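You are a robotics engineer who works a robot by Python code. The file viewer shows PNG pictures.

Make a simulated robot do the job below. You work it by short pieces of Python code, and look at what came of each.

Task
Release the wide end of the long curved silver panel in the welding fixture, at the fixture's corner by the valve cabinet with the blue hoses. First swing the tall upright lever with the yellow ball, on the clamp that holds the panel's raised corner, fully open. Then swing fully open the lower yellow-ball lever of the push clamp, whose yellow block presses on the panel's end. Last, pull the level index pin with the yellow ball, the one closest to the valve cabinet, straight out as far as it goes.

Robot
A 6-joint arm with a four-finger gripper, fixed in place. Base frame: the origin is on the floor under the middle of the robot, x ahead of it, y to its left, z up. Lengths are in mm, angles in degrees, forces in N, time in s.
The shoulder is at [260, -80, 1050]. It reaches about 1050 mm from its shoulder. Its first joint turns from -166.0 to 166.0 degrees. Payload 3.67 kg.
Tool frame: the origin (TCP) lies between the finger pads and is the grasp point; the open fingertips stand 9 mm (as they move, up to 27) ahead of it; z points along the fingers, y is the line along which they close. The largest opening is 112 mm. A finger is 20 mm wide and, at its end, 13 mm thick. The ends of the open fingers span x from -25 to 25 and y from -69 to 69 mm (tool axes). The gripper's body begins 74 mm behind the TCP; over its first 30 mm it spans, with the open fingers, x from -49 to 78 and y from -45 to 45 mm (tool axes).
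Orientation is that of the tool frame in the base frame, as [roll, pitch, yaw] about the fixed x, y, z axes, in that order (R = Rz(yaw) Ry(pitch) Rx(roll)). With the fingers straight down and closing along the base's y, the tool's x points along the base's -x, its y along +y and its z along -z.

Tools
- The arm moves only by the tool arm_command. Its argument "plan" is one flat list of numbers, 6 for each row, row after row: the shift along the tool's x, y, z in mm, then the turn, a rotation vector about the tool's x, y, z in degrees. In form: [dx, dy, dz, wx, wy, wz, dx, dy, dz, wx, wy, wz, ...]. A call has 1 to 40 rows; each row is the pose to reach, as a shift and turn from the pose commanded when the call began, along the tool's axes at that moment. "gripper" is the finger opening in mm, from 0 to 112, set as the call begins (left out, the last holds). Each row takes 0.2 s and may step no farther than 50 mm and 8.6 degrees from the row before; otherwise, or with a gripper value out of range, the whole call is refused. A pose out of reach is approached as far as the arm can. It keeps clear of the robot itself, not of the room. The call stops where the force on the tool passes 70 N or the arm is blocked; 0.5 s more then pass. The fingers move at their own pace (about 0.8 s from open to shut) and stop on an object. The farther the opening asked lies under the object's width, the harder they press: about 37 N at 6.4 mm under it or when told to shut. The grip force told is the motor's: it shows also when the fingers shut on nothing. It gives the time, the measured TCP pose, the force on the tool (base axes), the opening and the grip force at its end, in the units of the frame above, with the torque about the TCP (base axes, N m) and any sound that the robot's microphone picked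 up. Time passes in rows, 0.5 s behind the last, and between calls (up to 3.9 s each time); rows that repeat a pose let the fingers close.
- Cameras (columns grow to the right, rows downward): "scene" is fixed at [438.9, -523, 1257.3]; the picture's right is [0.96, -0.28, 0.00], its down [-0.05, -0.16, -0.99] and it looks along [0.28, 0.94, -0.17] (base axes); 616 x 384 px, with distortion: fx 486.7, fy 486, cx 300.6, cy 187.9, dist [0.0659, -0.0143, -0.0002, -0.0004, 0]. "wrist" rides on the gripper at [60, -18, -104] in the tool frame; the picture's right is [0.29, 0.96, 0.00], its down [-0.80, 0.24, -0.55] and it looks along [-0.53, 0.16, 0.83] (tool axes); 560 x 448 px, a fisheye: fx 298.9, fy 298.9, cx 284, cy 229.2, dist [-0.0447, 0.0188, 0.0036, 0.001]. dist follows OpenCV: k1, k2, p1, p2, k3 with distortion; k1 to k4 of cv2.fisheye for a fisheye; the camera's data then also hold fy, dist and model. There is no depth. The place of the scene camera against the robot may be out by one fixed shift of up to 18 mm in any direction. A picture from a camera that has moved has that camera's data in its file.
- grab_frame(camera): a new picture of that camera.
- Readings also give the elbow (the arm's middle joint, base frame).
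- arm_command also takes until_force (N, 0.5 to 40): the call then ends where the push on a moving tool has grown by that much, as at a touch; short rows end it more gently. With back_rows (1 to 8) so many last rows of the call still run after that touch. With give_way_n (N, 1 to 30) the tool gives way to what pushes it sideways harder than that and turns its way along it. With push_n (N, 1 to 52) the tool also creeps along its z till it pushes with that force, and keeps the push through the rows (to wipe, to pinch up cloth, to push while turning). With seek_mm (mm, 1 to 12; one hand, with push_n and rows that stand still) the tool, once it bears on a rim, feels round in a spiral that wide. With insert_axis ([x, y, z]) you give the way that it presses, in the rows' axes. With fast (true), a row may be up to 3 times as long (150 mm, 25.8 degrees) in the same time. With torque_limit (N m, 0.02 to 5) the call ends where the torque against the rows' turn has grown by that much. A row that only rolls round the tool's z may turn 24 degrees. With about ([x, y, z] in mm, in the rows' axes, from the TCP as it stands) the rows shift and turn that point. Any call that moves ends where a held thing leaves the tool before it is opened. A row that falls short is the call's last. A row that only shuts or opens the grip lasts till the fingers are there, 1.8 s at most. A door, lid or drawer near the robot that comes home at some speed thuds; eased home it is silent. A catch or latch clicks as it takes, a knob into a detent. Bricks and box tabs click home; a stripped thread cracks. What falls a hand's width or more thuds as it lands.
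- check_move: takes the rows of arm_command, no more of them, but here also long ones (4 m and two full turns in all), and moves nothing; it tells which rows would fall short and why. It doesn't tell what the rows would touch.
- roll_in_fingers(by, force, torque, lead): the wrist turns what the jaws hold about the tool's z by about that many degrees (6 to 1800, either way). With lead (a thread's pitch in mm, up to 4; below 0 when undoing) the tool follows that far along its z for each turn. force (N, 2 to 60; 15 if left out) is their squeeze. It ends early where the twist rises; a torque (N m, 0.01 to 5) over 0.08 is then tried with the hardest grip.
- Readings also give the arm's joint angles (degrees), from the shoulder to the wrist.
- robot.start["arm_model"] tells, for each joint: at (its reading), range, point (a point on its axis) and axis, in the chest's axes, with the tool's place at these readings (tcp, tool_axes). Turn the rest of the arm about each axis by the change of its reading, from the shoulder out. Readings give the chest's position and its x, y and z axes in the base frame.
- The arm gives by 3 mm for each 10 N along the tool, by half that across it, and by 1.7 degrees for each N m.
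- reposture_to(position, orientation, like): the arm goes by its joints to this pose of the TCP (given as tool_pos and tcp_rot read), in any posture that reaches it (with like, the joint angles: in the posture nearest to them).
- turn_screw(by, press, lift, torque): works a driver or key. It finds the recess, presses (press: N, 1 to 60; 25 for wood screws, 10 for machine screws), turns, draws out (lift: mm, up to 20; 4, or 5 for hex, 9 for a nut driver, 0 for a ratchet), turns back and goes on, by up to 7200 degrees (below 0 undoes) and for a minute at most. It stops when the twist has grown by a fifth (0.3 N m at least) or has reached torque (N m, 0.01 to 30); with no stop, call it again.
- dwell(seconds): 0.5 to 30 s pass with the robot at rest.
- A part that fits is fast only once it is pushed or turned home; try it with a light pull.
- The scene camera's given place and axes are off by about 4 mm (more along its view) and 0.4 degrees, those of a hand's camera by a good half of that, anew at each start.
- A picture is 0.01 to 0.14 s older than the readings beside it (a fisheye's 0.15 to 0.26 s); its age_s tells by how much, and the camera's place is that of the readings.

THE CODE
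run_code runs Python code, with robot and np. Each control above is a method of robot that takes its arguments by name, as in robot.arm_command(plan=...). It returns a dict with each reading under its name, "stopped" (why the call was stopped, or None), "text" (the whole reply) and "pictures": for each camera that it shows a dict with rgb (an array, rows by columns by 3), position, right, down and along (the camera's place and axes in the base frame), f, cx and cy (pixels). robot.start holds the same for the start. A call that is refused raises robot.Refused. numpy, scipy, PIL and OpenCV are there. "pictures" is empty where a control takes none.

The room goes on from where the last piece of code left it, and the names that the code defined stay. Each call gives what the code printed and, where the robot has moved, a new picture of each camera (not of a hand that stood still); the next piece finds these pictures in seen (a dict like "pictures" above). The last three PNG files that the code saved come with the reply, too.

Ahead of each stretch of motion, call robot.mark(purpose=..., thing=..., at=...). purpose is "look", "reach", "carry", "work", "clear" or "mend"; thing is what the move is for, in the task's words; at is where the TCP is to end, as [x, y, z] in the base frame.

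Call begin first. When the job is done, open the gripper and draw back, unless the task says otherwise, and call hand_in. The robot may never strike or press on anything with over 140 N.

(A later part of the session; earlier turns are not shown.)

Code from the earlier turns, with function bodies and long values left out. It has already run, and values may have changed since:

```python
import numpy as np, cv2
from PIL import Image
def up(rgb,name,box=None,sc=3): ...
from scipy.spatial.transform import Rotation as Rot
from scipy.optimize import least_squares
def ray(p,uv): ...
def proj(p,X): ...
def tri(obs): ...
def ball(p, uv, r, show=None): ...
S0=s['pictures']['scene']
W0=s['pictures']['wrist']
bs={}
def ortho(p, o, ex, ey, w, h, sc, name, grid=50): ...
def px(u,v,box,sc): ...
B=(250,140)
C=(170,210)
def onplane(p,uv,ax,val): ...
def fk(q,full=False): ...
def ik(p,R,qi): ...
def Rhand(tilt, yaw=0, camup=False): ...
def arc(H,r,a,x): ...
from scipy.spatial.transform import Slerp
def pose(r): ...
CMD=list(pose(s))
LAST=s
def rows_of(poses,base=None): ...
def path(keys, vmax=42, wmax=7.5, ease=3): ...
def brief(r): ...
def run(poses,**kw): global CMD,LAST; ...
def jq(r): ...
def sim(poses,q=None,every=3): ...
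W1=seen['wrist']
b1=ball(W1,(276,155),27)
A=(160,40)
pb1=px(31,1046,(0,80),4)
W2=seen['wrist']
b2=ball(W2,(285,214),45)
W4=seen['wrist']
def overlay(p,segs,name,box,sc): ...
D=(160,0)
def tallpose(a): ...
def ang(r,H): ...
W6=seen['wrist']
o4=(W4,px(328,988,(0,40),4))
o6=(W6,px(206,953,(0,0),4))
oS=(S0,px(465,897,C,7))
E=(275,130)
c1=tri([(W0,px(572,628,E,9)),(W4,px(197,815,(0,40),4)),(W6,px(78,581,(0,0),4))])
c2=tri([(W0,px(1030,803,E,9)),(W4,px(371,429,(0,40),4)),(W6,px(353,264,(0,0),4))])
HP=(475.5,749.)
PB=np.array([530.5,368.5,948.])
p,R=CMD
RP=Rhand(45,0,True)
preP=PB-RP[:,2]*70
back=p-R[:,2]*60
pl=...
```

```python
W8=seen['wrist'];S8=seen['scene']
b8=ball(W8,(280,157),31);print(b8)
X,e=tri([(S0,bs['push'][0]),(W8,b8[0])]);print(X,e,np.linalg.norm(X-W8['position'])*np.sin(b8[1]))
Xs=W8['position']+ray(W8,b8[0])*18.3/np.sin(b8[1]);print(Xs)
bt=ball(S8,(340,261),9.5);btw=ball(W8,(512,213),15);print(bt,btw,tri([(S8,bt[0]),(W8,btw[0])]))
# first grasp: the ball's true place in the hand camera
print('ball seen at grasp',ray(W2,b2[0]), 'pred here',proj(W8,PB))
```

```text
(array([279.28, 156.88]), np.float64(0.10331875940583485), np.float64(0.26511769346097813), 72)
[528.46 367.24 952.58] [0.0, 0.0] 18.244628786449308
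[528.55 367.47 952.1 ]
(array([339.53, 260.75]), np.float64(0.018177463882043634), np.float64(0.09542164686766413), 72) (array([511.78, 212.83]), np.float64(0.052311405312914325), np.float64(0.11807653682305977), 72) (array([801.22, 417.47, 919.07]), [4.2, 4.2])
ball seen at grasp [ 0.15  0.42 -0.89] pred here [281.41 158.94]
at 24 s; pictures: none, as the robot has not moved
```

```python
PB=np.array([530.0,368.3,951.3])
robot.mark(purpose='reach',thing='lower yellow-ball lever of the push clamp',at=[float(v) for v in PB])
r9=run(path([tuple(CMD),(PB,RP)],vmax=25,ease=2))
r10=run([tuple(CMD)],gripper=0)
```

```text
{'stopped': None, 'time': 25.0, 'tool_pos': [529.6, 368.3, 949.2], 'tcp_rot': [179.7, -45.2, 90.2], 'contact_force': [0.4, 0.3, 0.6], 'torque': [0.01, -0.03, 0.01], 'opening': 70.1, 'finger_force': 0.0, 'joint angles': [-46.7, 20.1, 0.0, 122.6, 88.0, 28.9, 58.5], 'elbow': [386.9, 54.2, 1436.5]}
["joints allow a turn about the tool's z of: [110.0, -230.0]"]
{'stopped': None, 'time': 26.1, 'tool_pos': [529.4, 368.1, 949.5], 'tcp_rot': [179.8, -45.0, 90.0], 'contact_force': [0.3, -2.7, 1.2], 'torque': [-0.02, 0.16, 0.2], 'opening': 38.3, 'finger_force': 36.6, 'joint angles': [-46.8, 20.0, 0.0, 122.5, 87.8, 28.9, 58.9], 'elbow': [383.1, 51.0, 1432.8]}
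['mean force: [-0.14, -1.42, 0.83]', "joints allow a turn about the tool's z of: [110.0, -230.0]"]
at 26 s; pictures: scene, wrist
```

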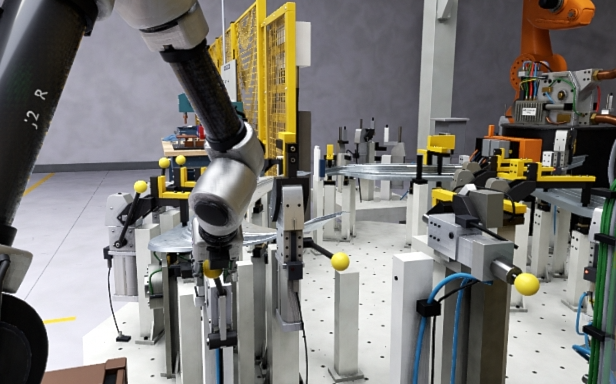

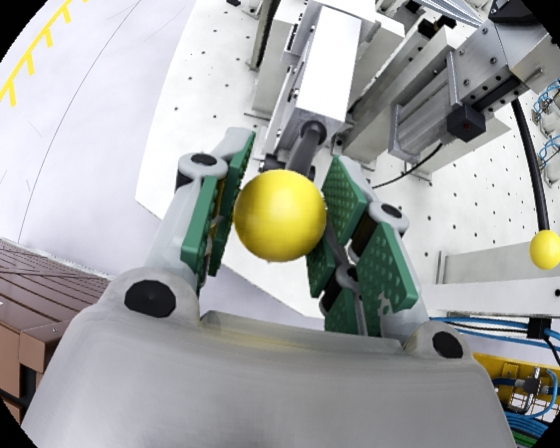

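```python
HP=(475.5,750.);rP=np.hypot(HP[0]-368.3,951.0-HP[1]);aP=np.degrees(np.arctan2(HP[0]-368.3,951.0-HP[1]));print(rP,aP)
def pushpose(a): return (arc(HP,rP,a,529.8),Rhand(45+(a-aP)*0.25,0,True))
angs=aP+np.cumsum([0.8,1.2,1.8,2.2,3,3.5,3.5,3.5,3.2,2.5,1.8,1])
pl=[pushpose(a) for a in angs]
robot.mark(purpose='work',thing='lower yellow-ball lever of the push clamp',at=[float(v) for v in pl[-1][0]])
r11=run(pl);print(angs[-1],pl[-1][0]);ang(r11,HP)
```

```text
227.79999999999998 28.072486935852957
{'stopped': None, 'time': 28.9, 'tool_pos': [530.8, 288.6, 876.1], 'tcp_rot': [179.2, -52.3, 90.5], 'contact_force': [-0.5, 2.8, 2.3], 'torque': [0.06, -0.13, 0.05], 'opening': 38.4, 'finger_force': 34.9, 'joint angles': [-30.1, 31.0, 0.0, 134.5, 109.1, 46.1, 16.7], 'elbow': [479.7, 47.4, 1394.7]}
["joints allow a turn about the tool's z of: [150.0, -190.0]"]
56.07248693585296 [529.8  286.48 877.15]
angle 55.99276139004039 r 225.46134923751342 Frad -1.0347228063211817 Ftan -3.472657298680481
at 29 s; pictures: scene, wrist
```

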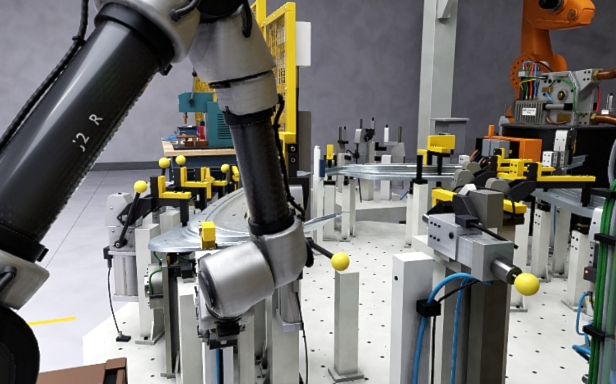

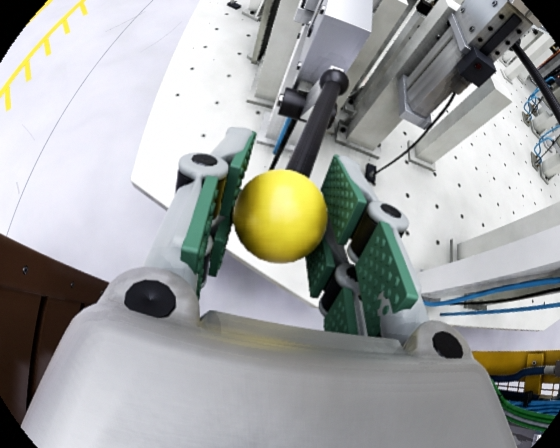

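```python
rP=227.0
angs=np.arange(58.5,141,2.5)
pl=[pushpose(a) for a in angs]
print(robot.check_move(plan=rows_of(pl))['text'])
robot.mark(purpose='work',thing='lower yellow-ball lever of the push clamp',at=[float(v) for v in pushpose(110)[0]])
r12=run(pl,until_force=22);ang(r12,HP)
```

```text
every row is in reach
{'stopped': "stopped in row 12: the force on the tool changed by as much as was asked; the commanded pose now lies on the row's line, as far along as the tool got", 'time': 34.3, 'tool_pos': [529.9, 251.4, 775.2], 'tcp_rot': [179.3, -59.3, 90.6], 'contact_force': [0.9, 0.8, 1.2], 'torque': [0.04, 0.06, 0.13], 'opening': 37.9, 'finger_force': 34.2, 'joint angles': [-20.2, 53.8, 0.0, 133.5, 114.4, 62.1, -8.4], 'elbow': [603.5, 45.2, 1265.7]}
["joints allow a turn about the tool's z of: [180.0, -160.0]", "stopped in row 12: the force on the tool changed by as much as was asked; the commanded pose now lies on the row's line, as far along as the tool got"]
angle 83.58405363162251 r 225.51241650960154 Frad -0.6608948735807387 Ftan -1.2818806364380029
at 34 s; pictures: scene, wrist
```

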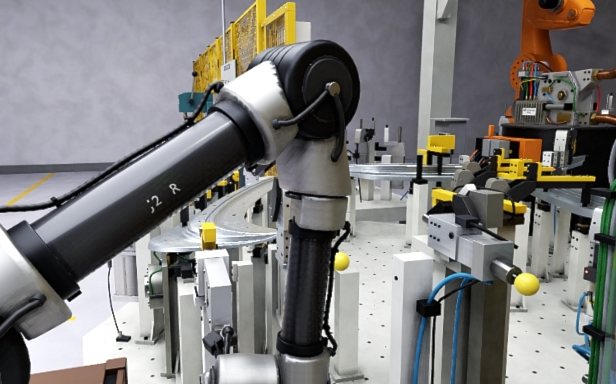

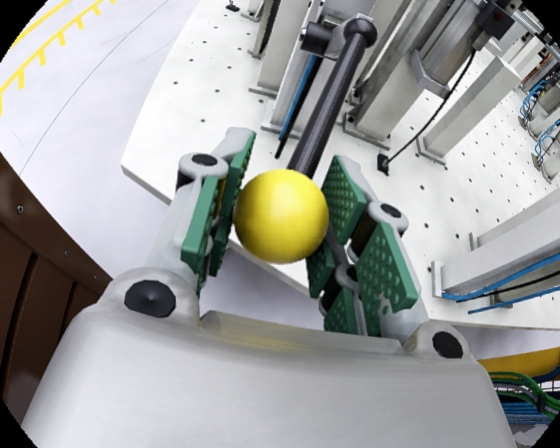

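```python
W12=seen['wrist'];S12=seen['scene']
box=(175,205,265,384)
a=np.hstack([np.asarray(S0['rgb'])[box[1]:box[3],box[0]:box[2]],np.asarray(S12['rgb'])[box[1]:box[3],box[0]:box[2]]])
up(a,'a.png',None,7)
up(W12['rgb'],'b.png',(250,0,420,190),6)
```

```text
at 34 s; pictures: a.png, b.png
```

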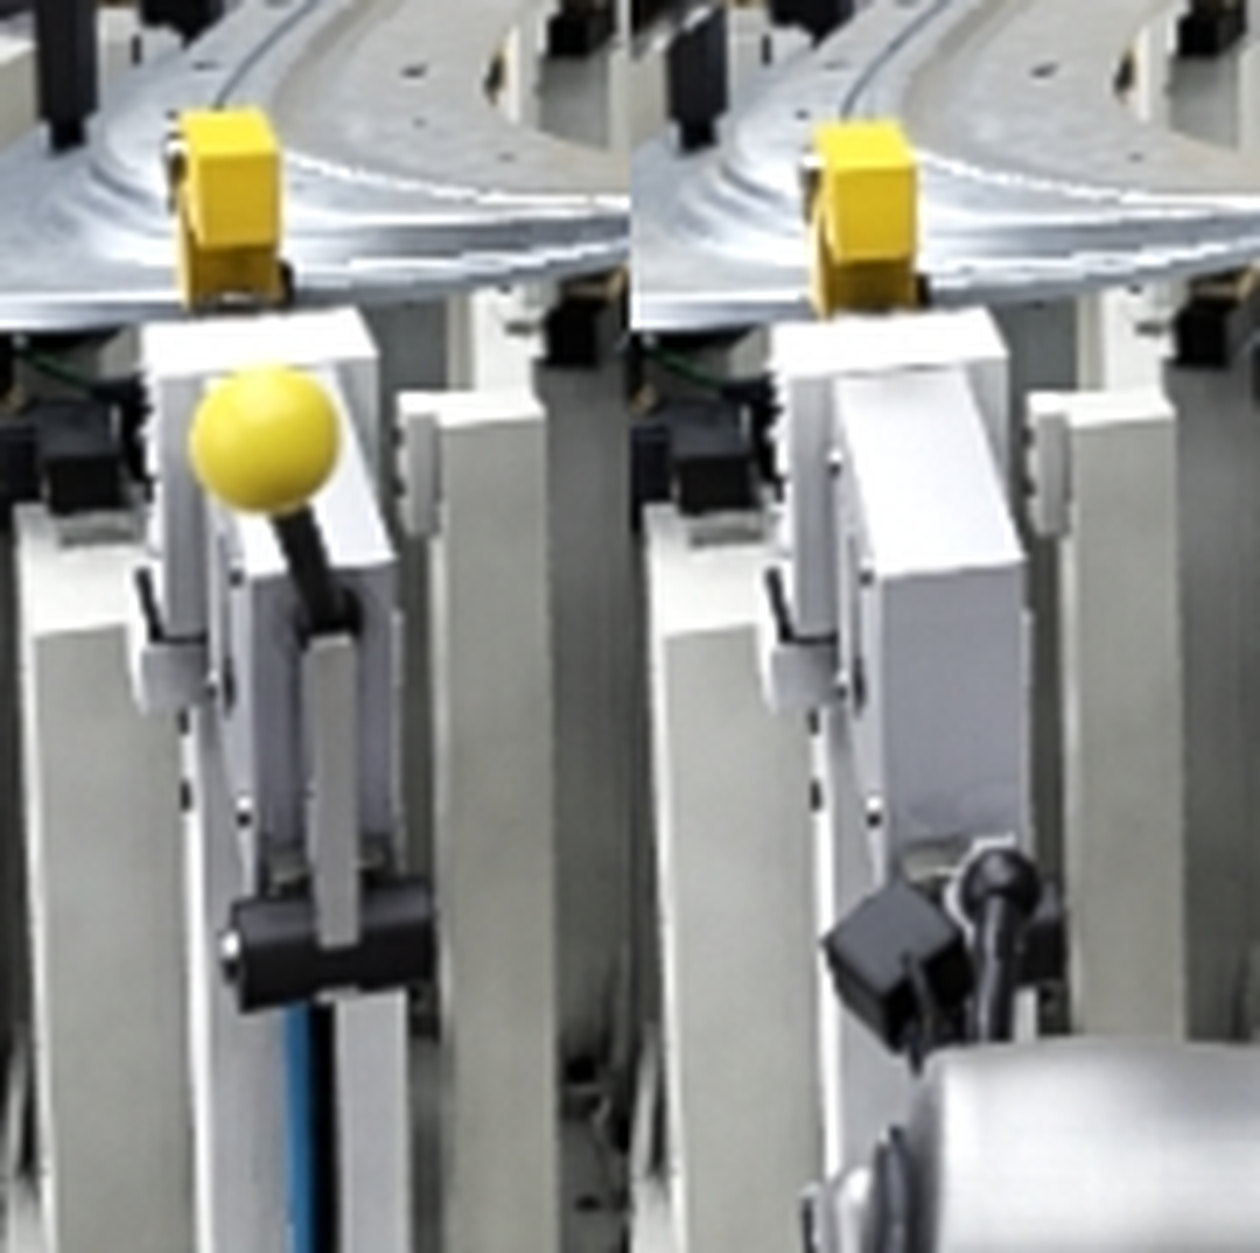

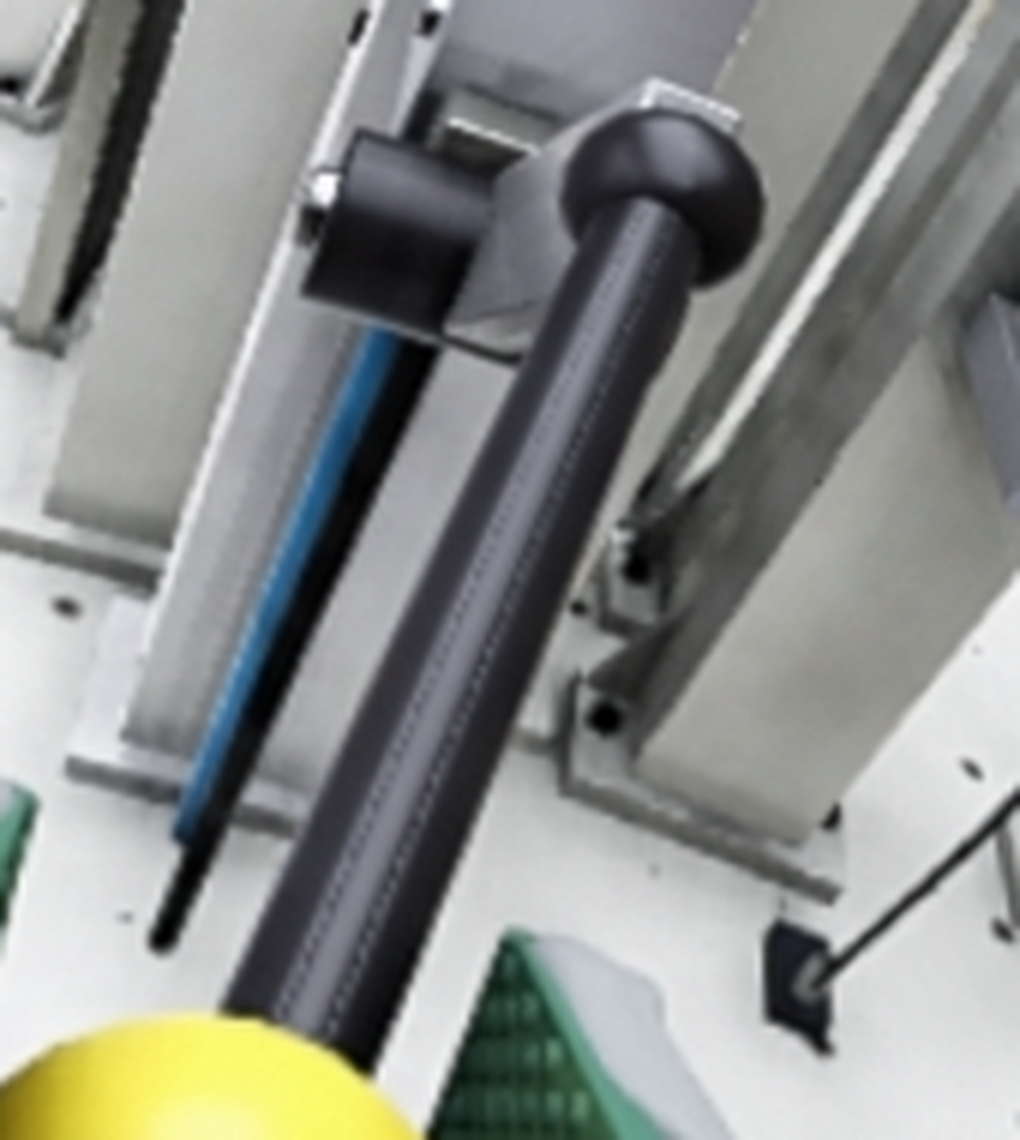

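```python
def virt(p,look,fov,name,size=900,upv=(0,0,1)):
    z=np.array(look,float)-p['position'];z/=np.linalg.norm(z);x=np.cross(z,upv);x/=np.linalg.norm(x);y=np.cross(z,x)
    f=size/2/np.tan(np.radians(fov/2));U,V=np.meshgrid(np.arange(size)-size/2,np.arange(size)-size/2)
    X=p['position']+(U[...,None]*x+V[...,None]*y+f*z)
    uv=proj(p,X.reshape(-1,3)).reshape(size,size,2).astype(np.float32)
    Image.fromarray(cv2.remap(np.asarray(p['rgb']).astype(np.uint8),uv[...,0],uv[...,1],cv2.INTER_CUBIC)).save(name)
    return dict(position=p['position'],right=x,down=y,along=z,f=f,fy=f,cx=size/2,cy=size/2,dist=np.zeros(5),model='radial')
V8=virt(W8,(1200,150,500),70,'a.png');V0=virt(W0,(1200,100,400),60,'b.png');V12=virt(W12,(1200,150,500),70,'c.png')
print(S0['position']+ray(S0,bs['pin'][0])*18.25/np.sin(bs['pin'][1]-0.00105))
```

```text
[1053.82  158.78  941.91]
at 34 s; pictures: a.png, b.png, c.png
```

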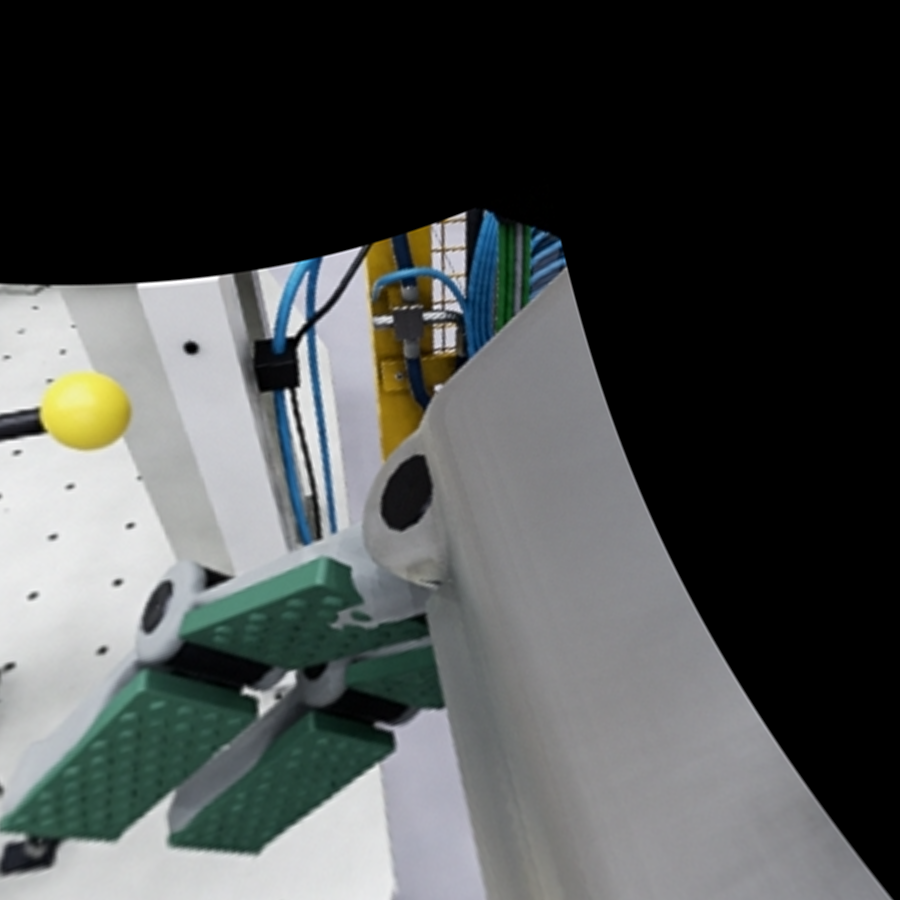

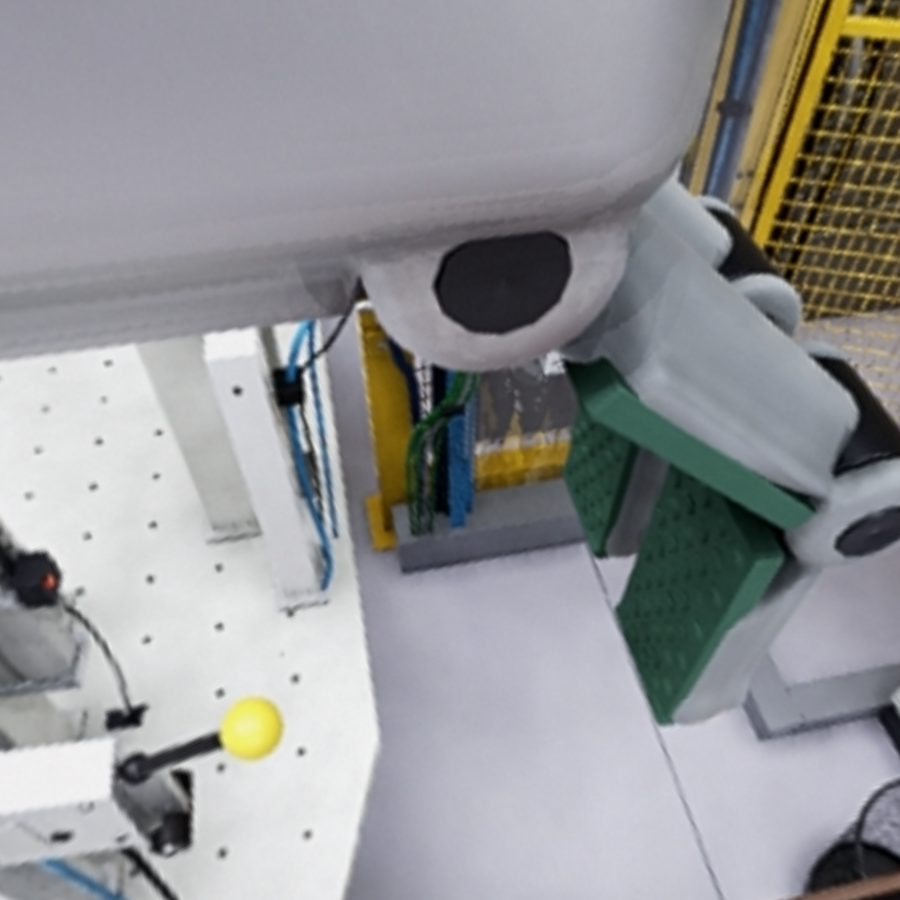

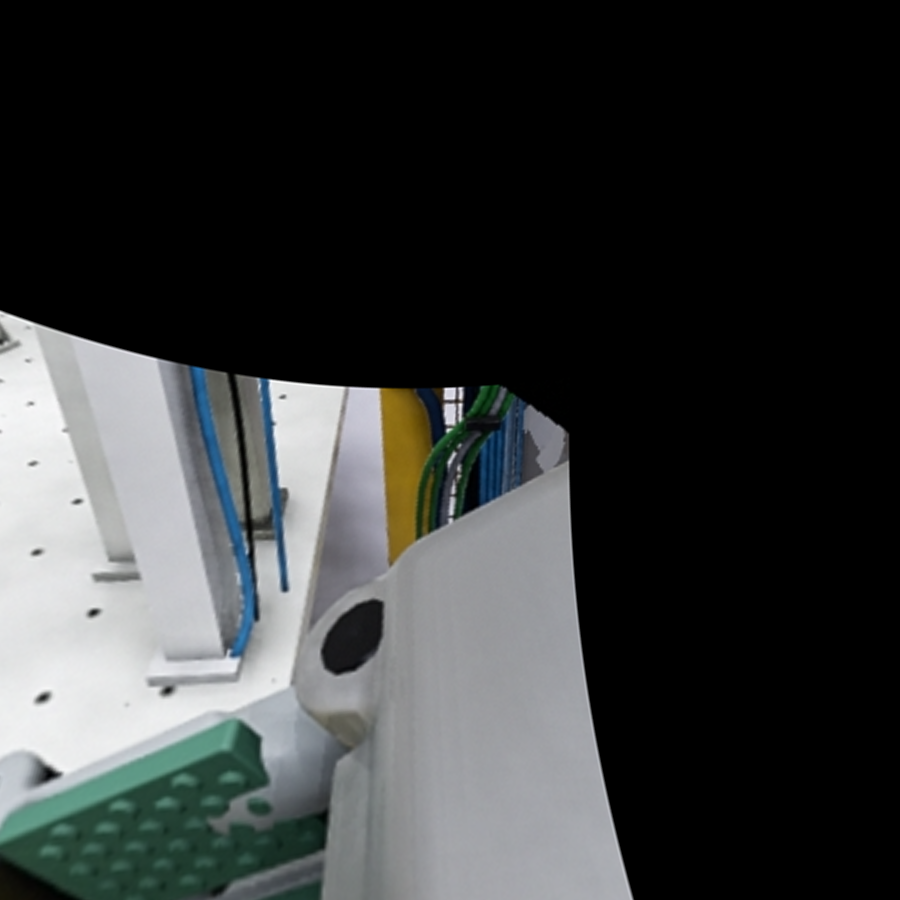

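```python
print('hose clip',tri([(V0,(455,410)),(V12,(484,425))]))
def xy_tri(a,b):
    (p,u),(q,v)=a,b;d=ray(p,u)[:2];e=ray(q,v)[:2]
    t=np.linalg.solve(np.c_[d,-e],(q['position']-p['position'])[:2]);return p['position']+t[0]*ray(p,u),q['position']+t[1]*ray(q,v)
print('green left edge',xy_tri((V8,(498,280)),(S0,(594,330))))
print('green right edge',xy_tri((V8,(530,280)),(S0,(612,330))))
print('post top',tri([(S0,px(152,683,(370,110),4.5)),(V0,(213,362))]))
print('hose holder',tri([(S0,px(262,890,(370,110),4.5)),(V8,(277,365))]))
```

```text
hose clip (array([1141.41,  110.  ,  563.33]), [6.2, 6.2])
green left edge (array([1151.17,  105.57,  784.38]), array([1151.17,  105.57,  868.07]))
green right edge (array([1147.02,   69.73,  782.85]), array([1147.02,   69.73,  885.79]))
post top (array([941.04, 398.62, 910.59]), [5.7, 5.7])
hose holder (array([971.7 , 340.22, 825.33]), [4.7, 4.7])
at 34 s; pictures: none, as the robot has not moved
```

```python
NB=np.array([1054,159,942.])
RN=Rot.from_euler('z',-30,degrees=True).as_matrix()@np.c_[[-1,0,0],[0,0,1],[0,1,0]]
preN=NB-RN[:,2]*100
p,R=CMD
sl=Slerp([0,1],Rot.from_matrix([R,RN]))
back=p-R[:,2]*60
keys=[(p,R),(p-R[:,2]*30,R),(back+[16,0,3],sl(0.04).as_matrix()),(np.array([740,115,885.]),sl(0.52).as_matrix()),(np.array([915,68,932.]),sl(0.88).as_matrix()),(preN,RN)]
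plN=path(keys,vmax=40)
q=sim(plN,every=1)
print(robot.check_move(plan=rows_of(plN))['text'])
for yy in (159,100,40):
    q,e=ik(np.array([1054,yy,942.]),RN,q);print(q,e)
```

```text
0 [529. 243. 780.] [-19.  53. 134. 113.  62.  -8.] 0.0 elb [ 604.   37. 1271.] wr [528.  40. 901.]
1 [530. 227. 790.] [-16.  52. 135. 110.  62.  -8.] 0.0 elb [ 603.   20. 1281.] wr [529.  23. 910.]
2 [541. 205. 805.] [-13.  49. 136. 107.  61. -10.] 0.0 elb [ 598.   -5. 1297.] wr [534.   2. 925.]
3 [565. 182. 823.] [ -8.  46. 136. 105.  60. -13.] 0.0 elb [ 588.  -33. 1316.] wr [545. -21. 941.]
4 [594. 164. 838.] [ -5.  44. 135. 104.  61. -18.] 0.0 elb [ 580.  -54. 1330.] wr [560. -40. 953.]
5 [626. 150. 851.] [ -2.  42. 133. 103.  61. -22.] 0.0 elb [ 573.  -69. 1338.] wr [578. -54. 961.]
6 [660. 138. 862.] [  0.  42. 130. 103.  62. -26.] 0.0 elb [ 570.  -80. 1341.] wr [599. -66. 965.]
7 [696. 128. 872.] [  2.  42. 126. 103.  63. -30.] 0.0 elb [ 571.  -90. 1340.] wr [622. -76. 967.]
8 [731. 118. 882.] [  3.  42. 123. 103.  65. -34.] 0.0 elb [ 574.  -98. 1337.] wr [647. -86. 967.]
9 [766. 106. 893.] [  5.  43. 118. 103.  66. -37.] 0.0 elb [ 577. -106. 1332.] wr [673. -98. 967.]
10 [801.  94. 904.] [  6.  44. 114. 103.  68. -40.] 0.0 elb [ 583. -113. 1325.] wr [ 700. -110.  966.]
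11 [836.  83. 914.] [  7.  46. 108. 103.  70. -42.] 0.0 elb [ 590. -120. 1316.] wr [ 729. -121.  965.]
12 [872.  74. 923.] [  8.  48. 103. 104.  72. -45.] 0.0 elb [ 599. -126. 1303.] wr [ 760. -131.  961.]
13 [909.  68. 931.] [  8.  51.  96. 105.  73. -48.] 0.0 elb [ 611. -129. 1286.] wr [ 793. -136.  955.]
14 [947.  68. 936.] [  8.  54.  89. 106.  74. -49.] 0.0 elb [ 623. -128. 1266.] wr [ 830. -137.  951.]
15 [976.  70. 939.] [  7.  57.  83. 107.  74. -49.] 0.0 elb [ 633. -127. 1250.] wr [ 857. -135.  947.]
16 [995.  71. 941.] [  7.  59.  79. 107.  74. -49.] 0.0 elb [ 639. -125. 1237.] wr [ 876. -133.  944.]
17 [1004.   72.  942.] [  7.  59.  77. 107.  74. -48.] 0.0 elb [ 643. -125. 1231.] wr [ 886. -132.  942.]
every row is in reach
[ -0.86  64.35  64.56 110.56  66.49 -43.23] 5.591135164550536e-13
[  3.81  64.3   64.45 107.11  69.88 -41.81] 4.464735884274605e-11
[  8.5   64.85  62.94 103.57  73.17 -39.8 ] 3.661248352329144e-13
at 34 s; pictures: scene, wrist
```

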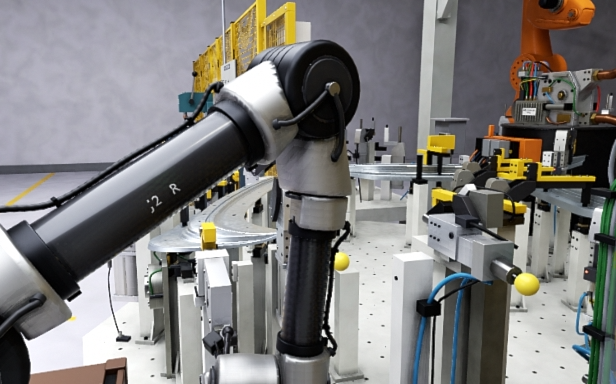

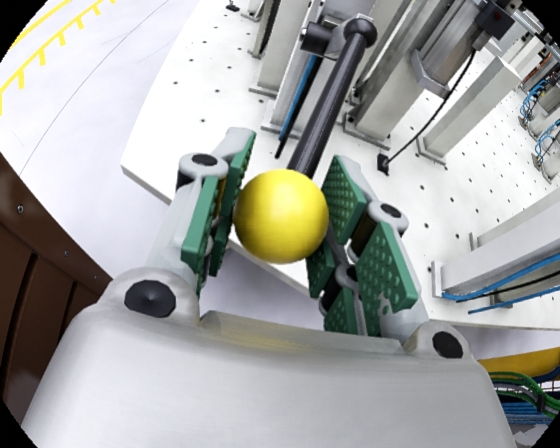

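```python
robot.mark(purpose='clear',thing='lower yellow-ball lever of the push clamp',at=[float(v) for v in back])
r13=run([(p,R)],gripper=70)
robot.mark(purpose='reach',thing='level index pin with the yellow ball',at=[float(v) for v in preN])
r14=run(plN)
```

```text
{'stopped': None, 'time': 35.0, 'tool_pos': [529.9, 250.5, 774.5], 'tcp_rot': [179.5, -58.8, 90.2], 'contact_force': [0.8, -0.7, -0.8], 'torque': [0.04, -0.01, 0.02], 'opening': 70.2, 'finger_force': 0.0, 'joint angles': [-20.3, 53.6, 0.0, 133.6, 114.4, 61.6, -8.0], 'elbow': [599.4, 47.8, 1271.3]}
['mean force: [0.79, 0.5, 1.08]', "joints allow a turn about the tool's z of: [180.0, -160.0]"]
{'stopped': None, 'time': 39.1, 'tool_pos': [1004.3, 74.8, 943.6], 'tcp_rot': [90.5, -0.1, 149.9], 'contact_force': [-0.3, -0.1, -0.2], 'torque': [-0.02, 0.01, 0.01], 'opening': 70.2, 'finger_force': 0.1, 'joint angles': [6.5, 58.7, 0.0, 77.3, 107.2, 73.5, -48.3], 'elbow': [637.2, -122.5, 1237.3]}
["joints allow a turn about the tool's z of: [220.0, -120.0]"]
at 39 s; pictures: scene, wrist
```

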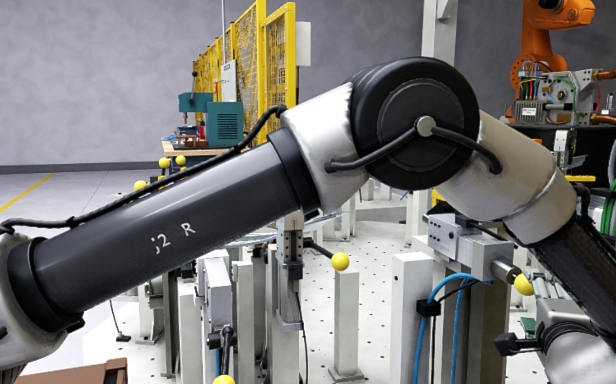

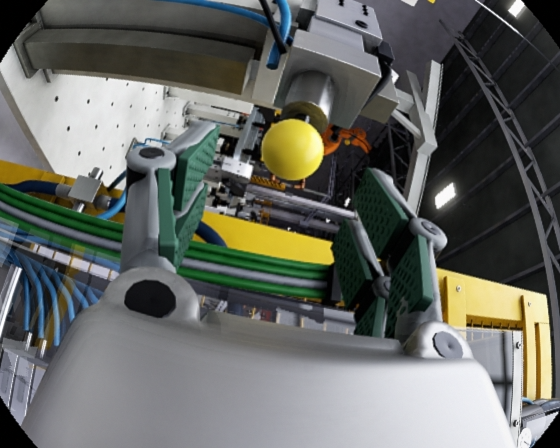

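```python
W14=seen['wrist'];S14=seen['scene']
b14=ball(W14,(292.5,149),30);print(b14)
X,e=tri([(S0,bs['pin'][0]),(W14,b14[0])]);print(X,e,np.linalg.norm(X-W14['position'])*np.sin(b14[1]))
Xs=W14['position']+ray(W14,b14[0])*18.25/np.sin(b14[1]);print(Xs)
V14=virt(W14,Xs+[0,60,0],50,'a.png')
up(S0['rgb'],'b.png',(420,205,550,305),9)
up(W14['rgb'],'c.png',(240,0,420,190),6)
```

```text
(array([292.14, 149.33]), np.float64(0.10322941840714038), np.float64(2.191429730146972), 69)
[1042.94  146.13  947.55] [0.4, 0.4] 20.107907662055354
[1030.06  133.67  945.53]
at 39 s; pictures: a.png, b.png, c.png
```

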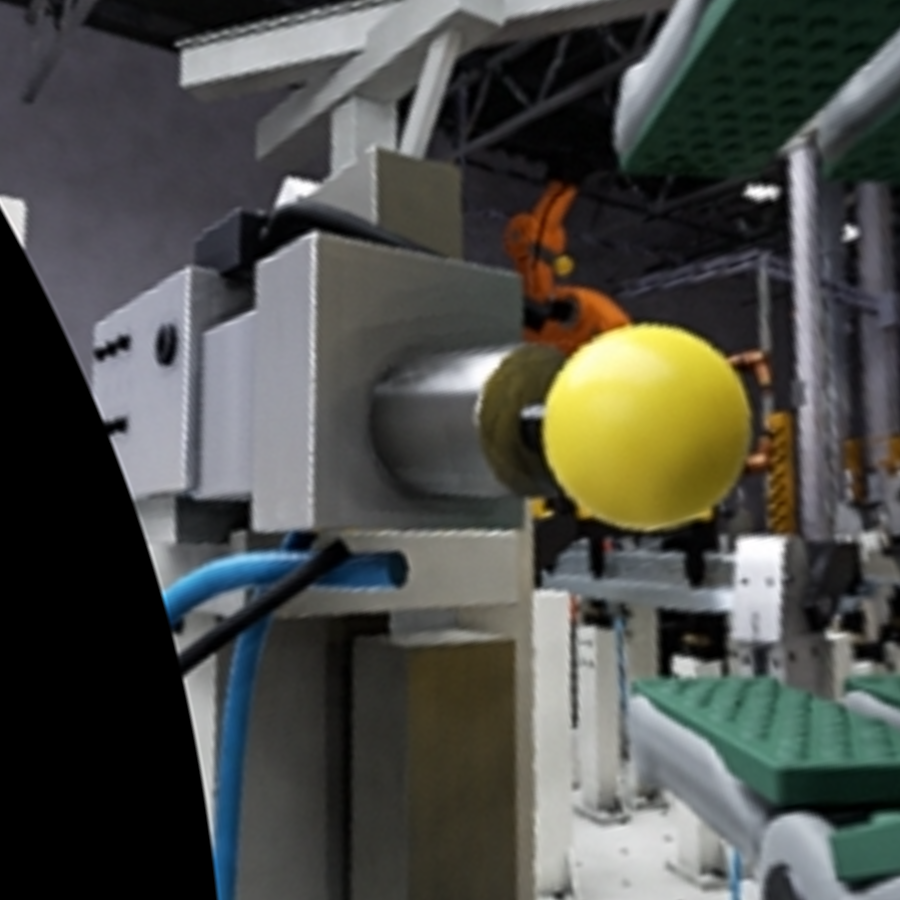

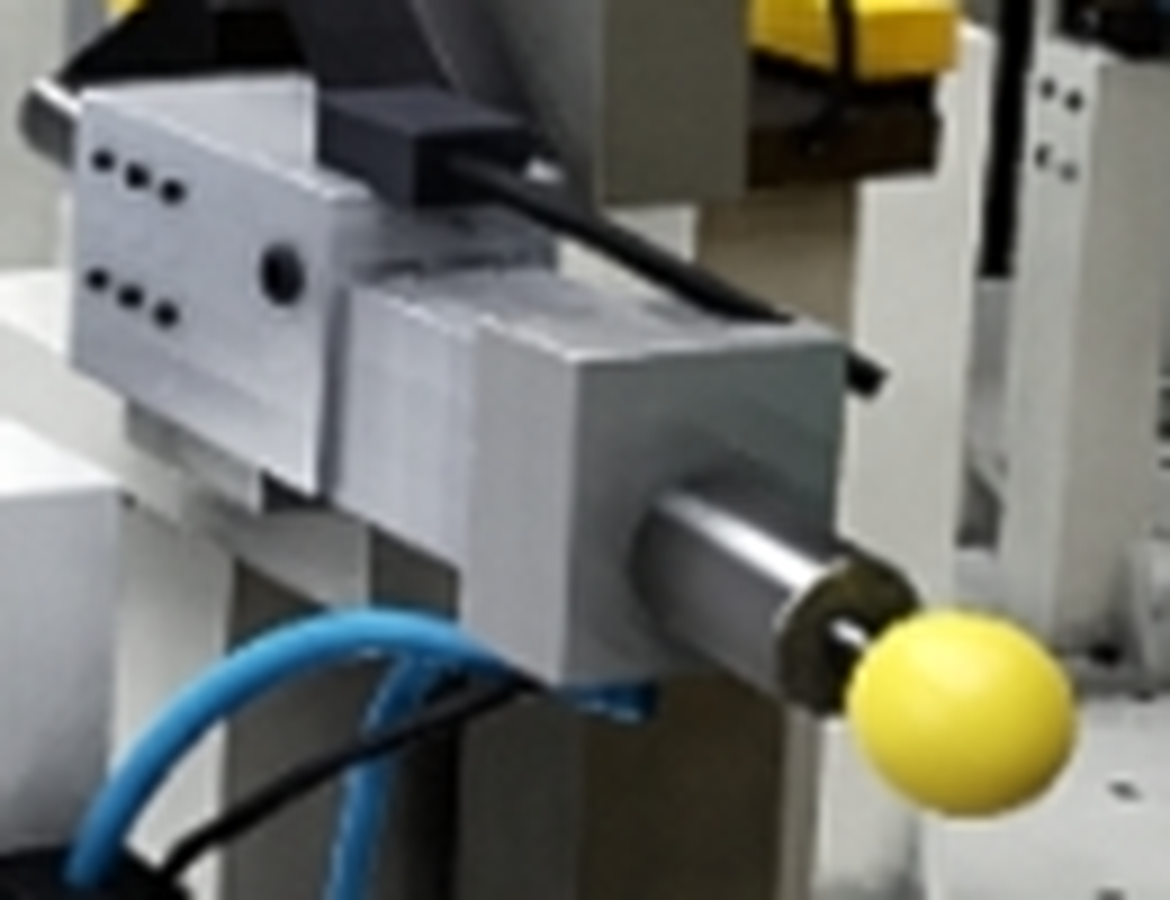

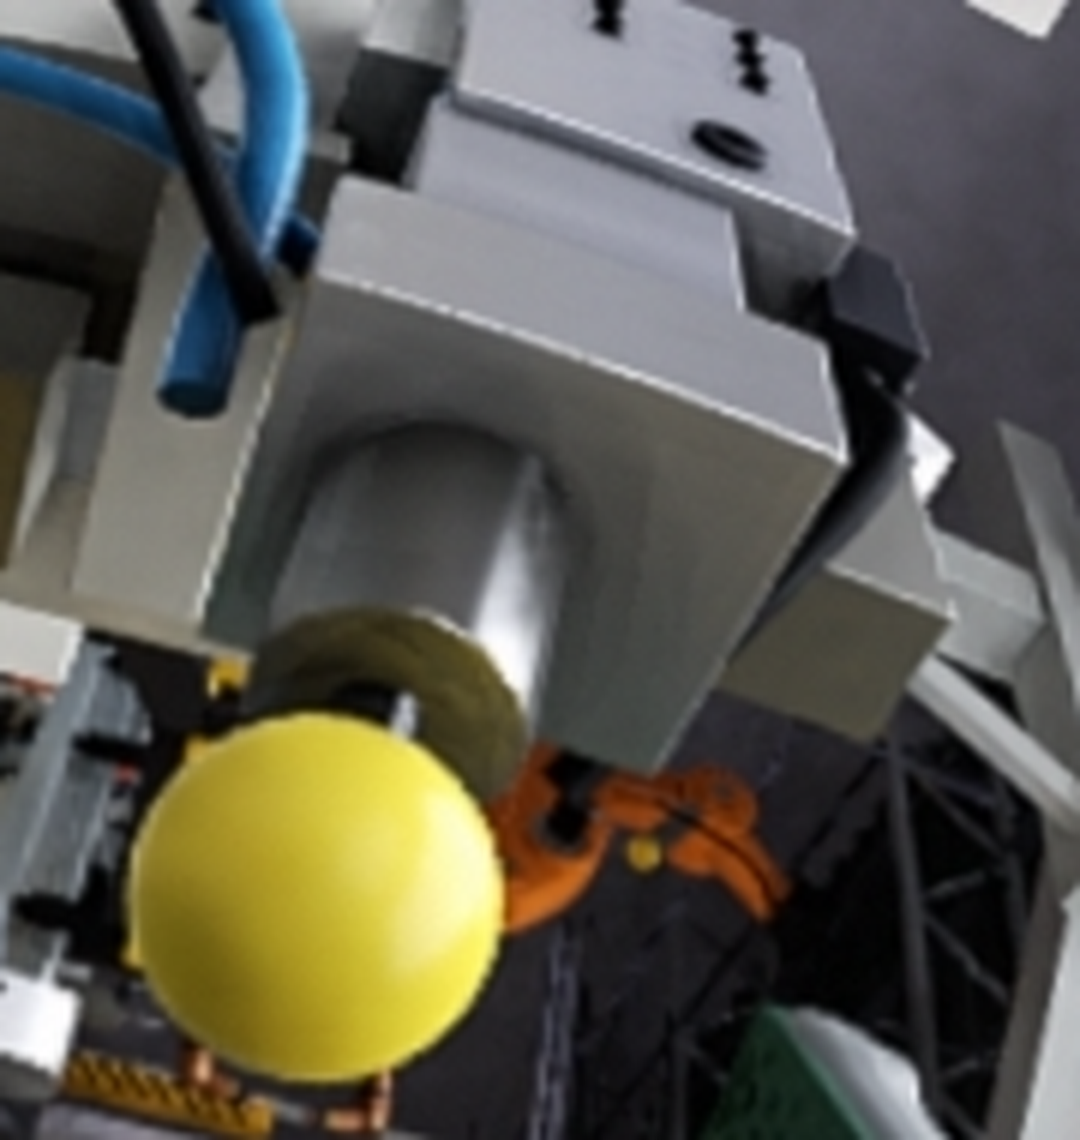

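```python
F=(420,205);G=(240,0)
feat={
 'tall':[(S0,bs['tall'][0]),(W1,b1[0]),(W2,b2[0])],
 'push':[(S0,bs['push'][0]),(W0,bs['pushW'][0]),(W1,pb1),(W8,b8[0])],
 'tallopen':[(S8,bt[0]),(W8,btw[0])],
 'pin':[(S0,bs['pin'][0]),(W14,(292.3,149.0))],
 'LED':[(S0,px(300,906,B,7)),(W0,px(290,268,(310,230),10)),(W1,px(122,1120,A,5)),(W6,px(790,512,(0,0),4))],
 'holeR':[(S0,px(345,456,B,7)),(W0,px(437,782,(310,230),10)),(W1,px(207,861,A,5)),(W4,px(414,668,D,6))],
 'holeL':[(S0,px(263,458,B,7)),(W0,px(498,704,(310,230),10)),(W4,px(215,616,D,6))],
 'knee':[(W0,px(545,520,E,9)),(W1,px(277,822,(0,80),4)),(W4,px(139,852,(0,40),4))],
 'hubR':[o4,o6,oS],
 'topnearR':[(W0,px(572,628,E,9)),(W4,px(197,815,(0,40),4)),(W6,px(78,581,(0,0),4)),(S0,px(430,523,C,7))],
 'topfarR':[(W0,px(1030,803,E,9)),(W4,px(371,429,(0,40),4)),(W6,px(353,264,(0,0),4))],
 'pTL':[(S0,px(577,362,F,9)),(W14,px(846,462,G,6))],
 'pBL':[(S0,px(560,686,F,9)),(W14,px(316,276,G,6))],
 'pTR':[(S0,px(846,340,F,9)),(W14,px(656,772,G,6))],
 'pTLb':[(S0,px(478,320,F,9)),(W14,px(826,345,G,6))],
 'phole':[(S0,px(282,274,F,9)),(W14,px(728,143,G,6))],
 'pplateT':[(S0,px(333,198,F,9)),(W14,px(852,236,G,6))],
 'pplateB':[(S0,px(318,492,F,9)),(W14,px(455,95,G,6))],
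 'pgrey':[(S0,px(604,205,F,9)),(W14,None)],
}
feat.pop('pgrey')
names=list(feat)
def adj(p,x):
    M=np.array([p['right'],p['down'],p['along']]);o=x[:6] if p['model']=='radial' else x[6:12]
    q={k:p[k] for k in ('f','fy','cx','cy','dist','model')};q['position']=p['position']+M.T@o[:3]
    M2=Rot.from_rotvec(np.radians(o[3:])).as_matrix()@M;q['right'],q['down'],q['along']=M2;return q
def resid(x):
    r=[]
    for i,n in enumerate(names):
        for p,uv in feat[n]:
            r+=list((proj(adj(p,x),x[12+3*i:15+3*i])-uv)/(0.4 if p['model']=='radial' else 0.6))
    return np.r_[r,x[:3]/9,x[3:6]/0.4,x[6:9]/2.2,x[9:12]/0.25]
x0=np.r_[np.zeros(12),np.concatenate([tri(feat[n])[0] for n in names])]
o=least_squares(resid,x0,loss='soft_l1');xo=o.x
print('scene',xo[:6],'wrist',xo[6:12],'rms',np.std(o.fun))
cov=np.linalg.inv(o.jac.T@o.jac);sd=np.sqrt(np.diag(cov))
PF={n:xo[12+3*i:15+3*i] for i,n in enumerate(names)}
for i,n in enumerate(names): print(n,PF[n],sd[12+3*i:15+3*i])
for n,p,b in [('tall',W1,b1),('tall',W2,b2),('tall',S0,bs['tall']),('push',W8,b8),('push',W0,bs['pushW']),('push',S0,bs['push']),('tallopen',W8,btw),('tallopen',S8,bt),('pin',W14,b14),('pin',S0,bs['pin'])]:
    print(n,p['model'],round(np.linalg.norm(PF[n]-adj(p,xo)['position'])*np.sin(b[1]),2))
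```

```text
scene [ 2.81 -2.84  5.17  0.48  0.17  0.01] wrist [-0.86  0.22 -3.21 -0.08 -0.38 -0.22] rms 0.6140001268232845
tall [ 810.89  597.44 1113.25] [0.96 1.29 1.61]
push [529.37 370.62 947.07] [0.82 1.09 1.7 ]
tallopen [802.63 416.83 917.8 ] [1.4  1.55 1.53]
pin [1035.84  140.83  946.95] [2.48 2.59 0.9 ]
LED [735.55 556.43 858.65] [0.99 1.28 1.38]
holeR [ 759.11  580.9  1008.32] [0.89 1.36 1.4 ]
holeL [ 731.44  582.07 1008.59] [0.91 1.67 1.5 ]
knee [556.32 474.06 850.29] [1.29 1.42 2.17]
hubR [584.88 479.19 743.05] [1.31 1.7  2.12]
topnearR [579.26 488.33 861.63] [1.06 1.45 1.43]
topfarR [578.81 619.33 883.27] [1.14 1.69 1.45]
pTL [1001.2   211.03  997.46] [1.49 2.38 0.99]
pBL [1002.21  211.95  928.28] [1.91 3.24 0.95]
pTR [1062.92  210.43  997.27] [2.03 2.48 1.  ]
pTLb [1000.32  242.09  997.37] [1.46 2.48 0.96]
phole [1001.34  313.76  987.37] [1.52 2.86 0.94]
pplateT [1002.66  297.5  1009.27] [1.47 2.67 0.96]
pplateB [1005.02  300.17  940.85] [1.77 3.38 0.99]
tall fisheye 19.99
tall fisheye 19.88
tall radial 19.77
push fisheye 19.24
push fisheye 19.31
push radial 19.38
tallopen fisheye 19.51
tallopen radial 19.24
pin fisheye 19.53
pin radial 18.66
at 39 s; pictures: none, as the robot has not moved
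```

```python
S0a=adj(S0,xo);W14a=adj(W14,xo)
u=onplane(S0a,px(333,198,F,9),2,1009.3);v=onplane(S0a,px(85,97,F,9),2,1009.3);print('axis yaw',np.degrees(np.arctan2(*(v-u)[[1,0]])))
print('collar',tri([(S0a,px(850,630,F,9)),(W14a,px(385,745,G,6))]))
NB=np.array([1037.3,141.0,946.0])
robot.mark(purpose='reach',thing='level index pin with the yellow ball',at=[float(v) for v in NB])
r15=run(path([tuple(CMD),(NB,RN)],vmax=25,ease=2))
```

```text
axis yaw 91.26004359872334
collar (array([1036.67,  170.01,  951.99]), [1.2, 1.2])
{'stopped': None, 'time': 40.6, 'tool_pos': [1037.7, 140.7, 946.1], 'tcp_rot': [90.5, -0.1, 149.8], 'contact_force': [-0.5, -0.1, -0.8], 'torque': [0.0, 0.01, 0.01], 'opening': 70.2, 'finger_force': 0.1, 'joint angles': [0.6, 61.4, 0.0, 69.9, 110.2, 67.9, -45.1], 'elbow': [650.1, -83.4, 1218.3]}
["joints allow a turn about the tool's z of: [210.0, -120.0]"]
at 41 s; pictures: scene, wrist
```

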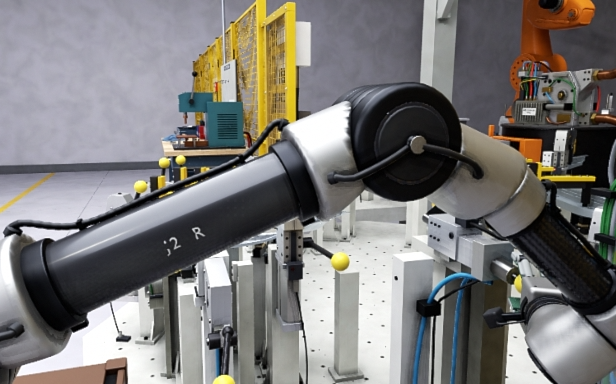

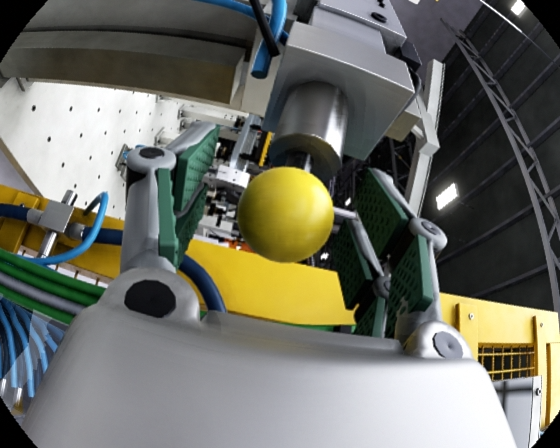

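```python
W15=seen['wrist']
NB=np.array([1037.3,141.0,947.8])
robot.mark(purpose='reach',thing='level index pin with the yellow ball',at=[float(v) for v in NB])
r16=run([(NB,RN)]*4,gripper=0)
```

```text
{'stopped': None, 'time': 41.7, 'tool_pos': [1037.2, 140.9, 948.6], 'tcp_rot': [89.1, -0.5, 150.0], 'contact_force': [-0.3, 1.2, 1.1], 'torque': [0.74, -0.1, 0.06], 'opening': 39.6, 'finger_force': 36.4, 'joint angles': [0.7, 61.8, 0.0, 69.9, 111.2, 69.2, -45.4], 'elbow': [652.6, -83.6, 1219.0]}
['mean force: [-0.65, -0.76, 0.91]', "joints allow a turn about the tool's z of: [210.0, -120.0]"]
at 42 s; pictures: scene, wrist
```

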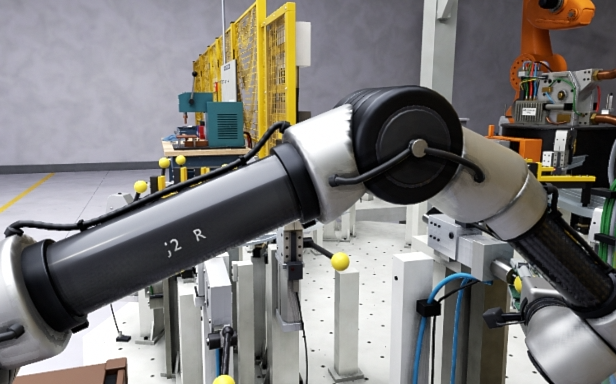

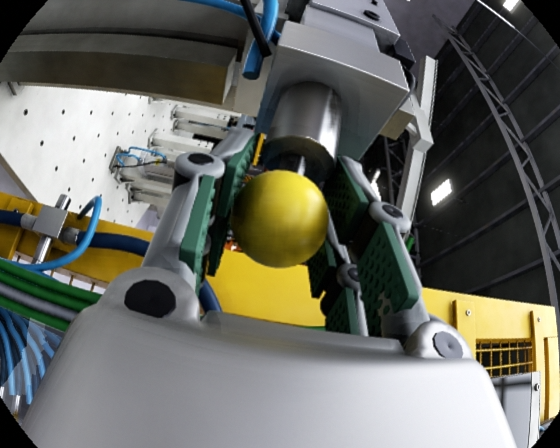

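```python
W16=seen['wrist']
dirN=np.array([0.008,-1,0.]);dirN/=np.linalg.norm(dirN)
pl=[(NB+dirN*d,RN) for d in np.r_[2,5,np.arange(10,125,5)]]
robot.mark(purpose='work',thing='level index pin with the yellow ball',at=[float(v) for v in NB+dirN*60])
r17=run(pl,until_force=28)
```

```text
{'stopped': "stopped in row 6: the force on the tool changed by as much as was asked; the commanded pose now lies on the row's line, as far along as the tool got", 'time': 43.6, 'tool_pos': [1036.8, 140.6, 949.4], 'tcp_rot': [88.1, -1.8, 150.0], 'contact_force': [-1.2, 6.0, 0.1], 'torque': [0.69, -0.05, -0.05], 'opening': 37.5, 'finger_force': 37.0, 'joint angles': [0.7, 62.1, 0.0, 69.9, 112.1, 70.1, -44.9], 'elbow': [654.3, -88.1, 1212.9]}
["joints allow a turn about the tool's z of: [210.0, -120.0]", "stopped in row 6: the force on the tool changed by as much as was asked; the commanded pose now lies on the row's line, as far along as the tool got"]
at 44 s; pictures: scene, wrist
```

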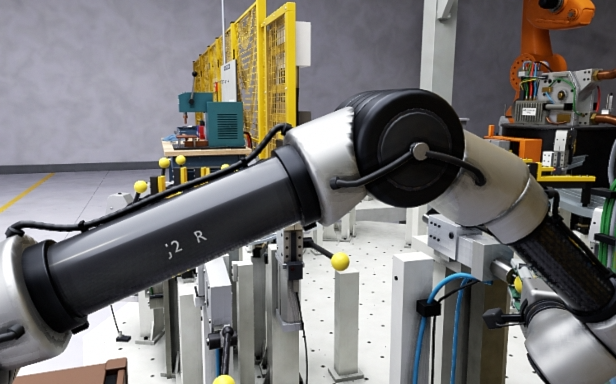

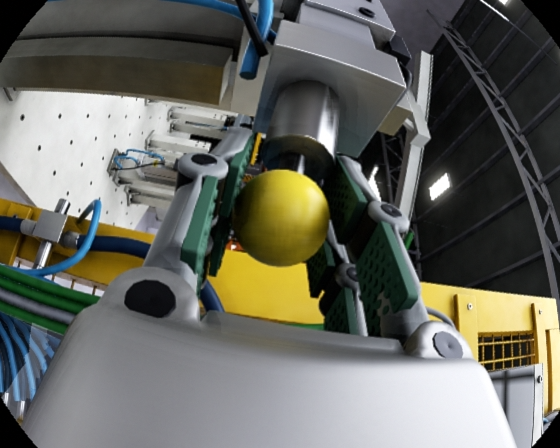

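```python
W17=seen['wrist']
box=(200,60,400,300)
for W,n in ((W15,'a.png'),(W16,'b.png'),(W17,'c.png')):
    g=(np.clip(np.asarray(W['rgb'])/255.,0,1)**0.65*255)
    up(g,n,box,5)
```

```text
at 44 s; pictures: a.png, b.png, c.png
```

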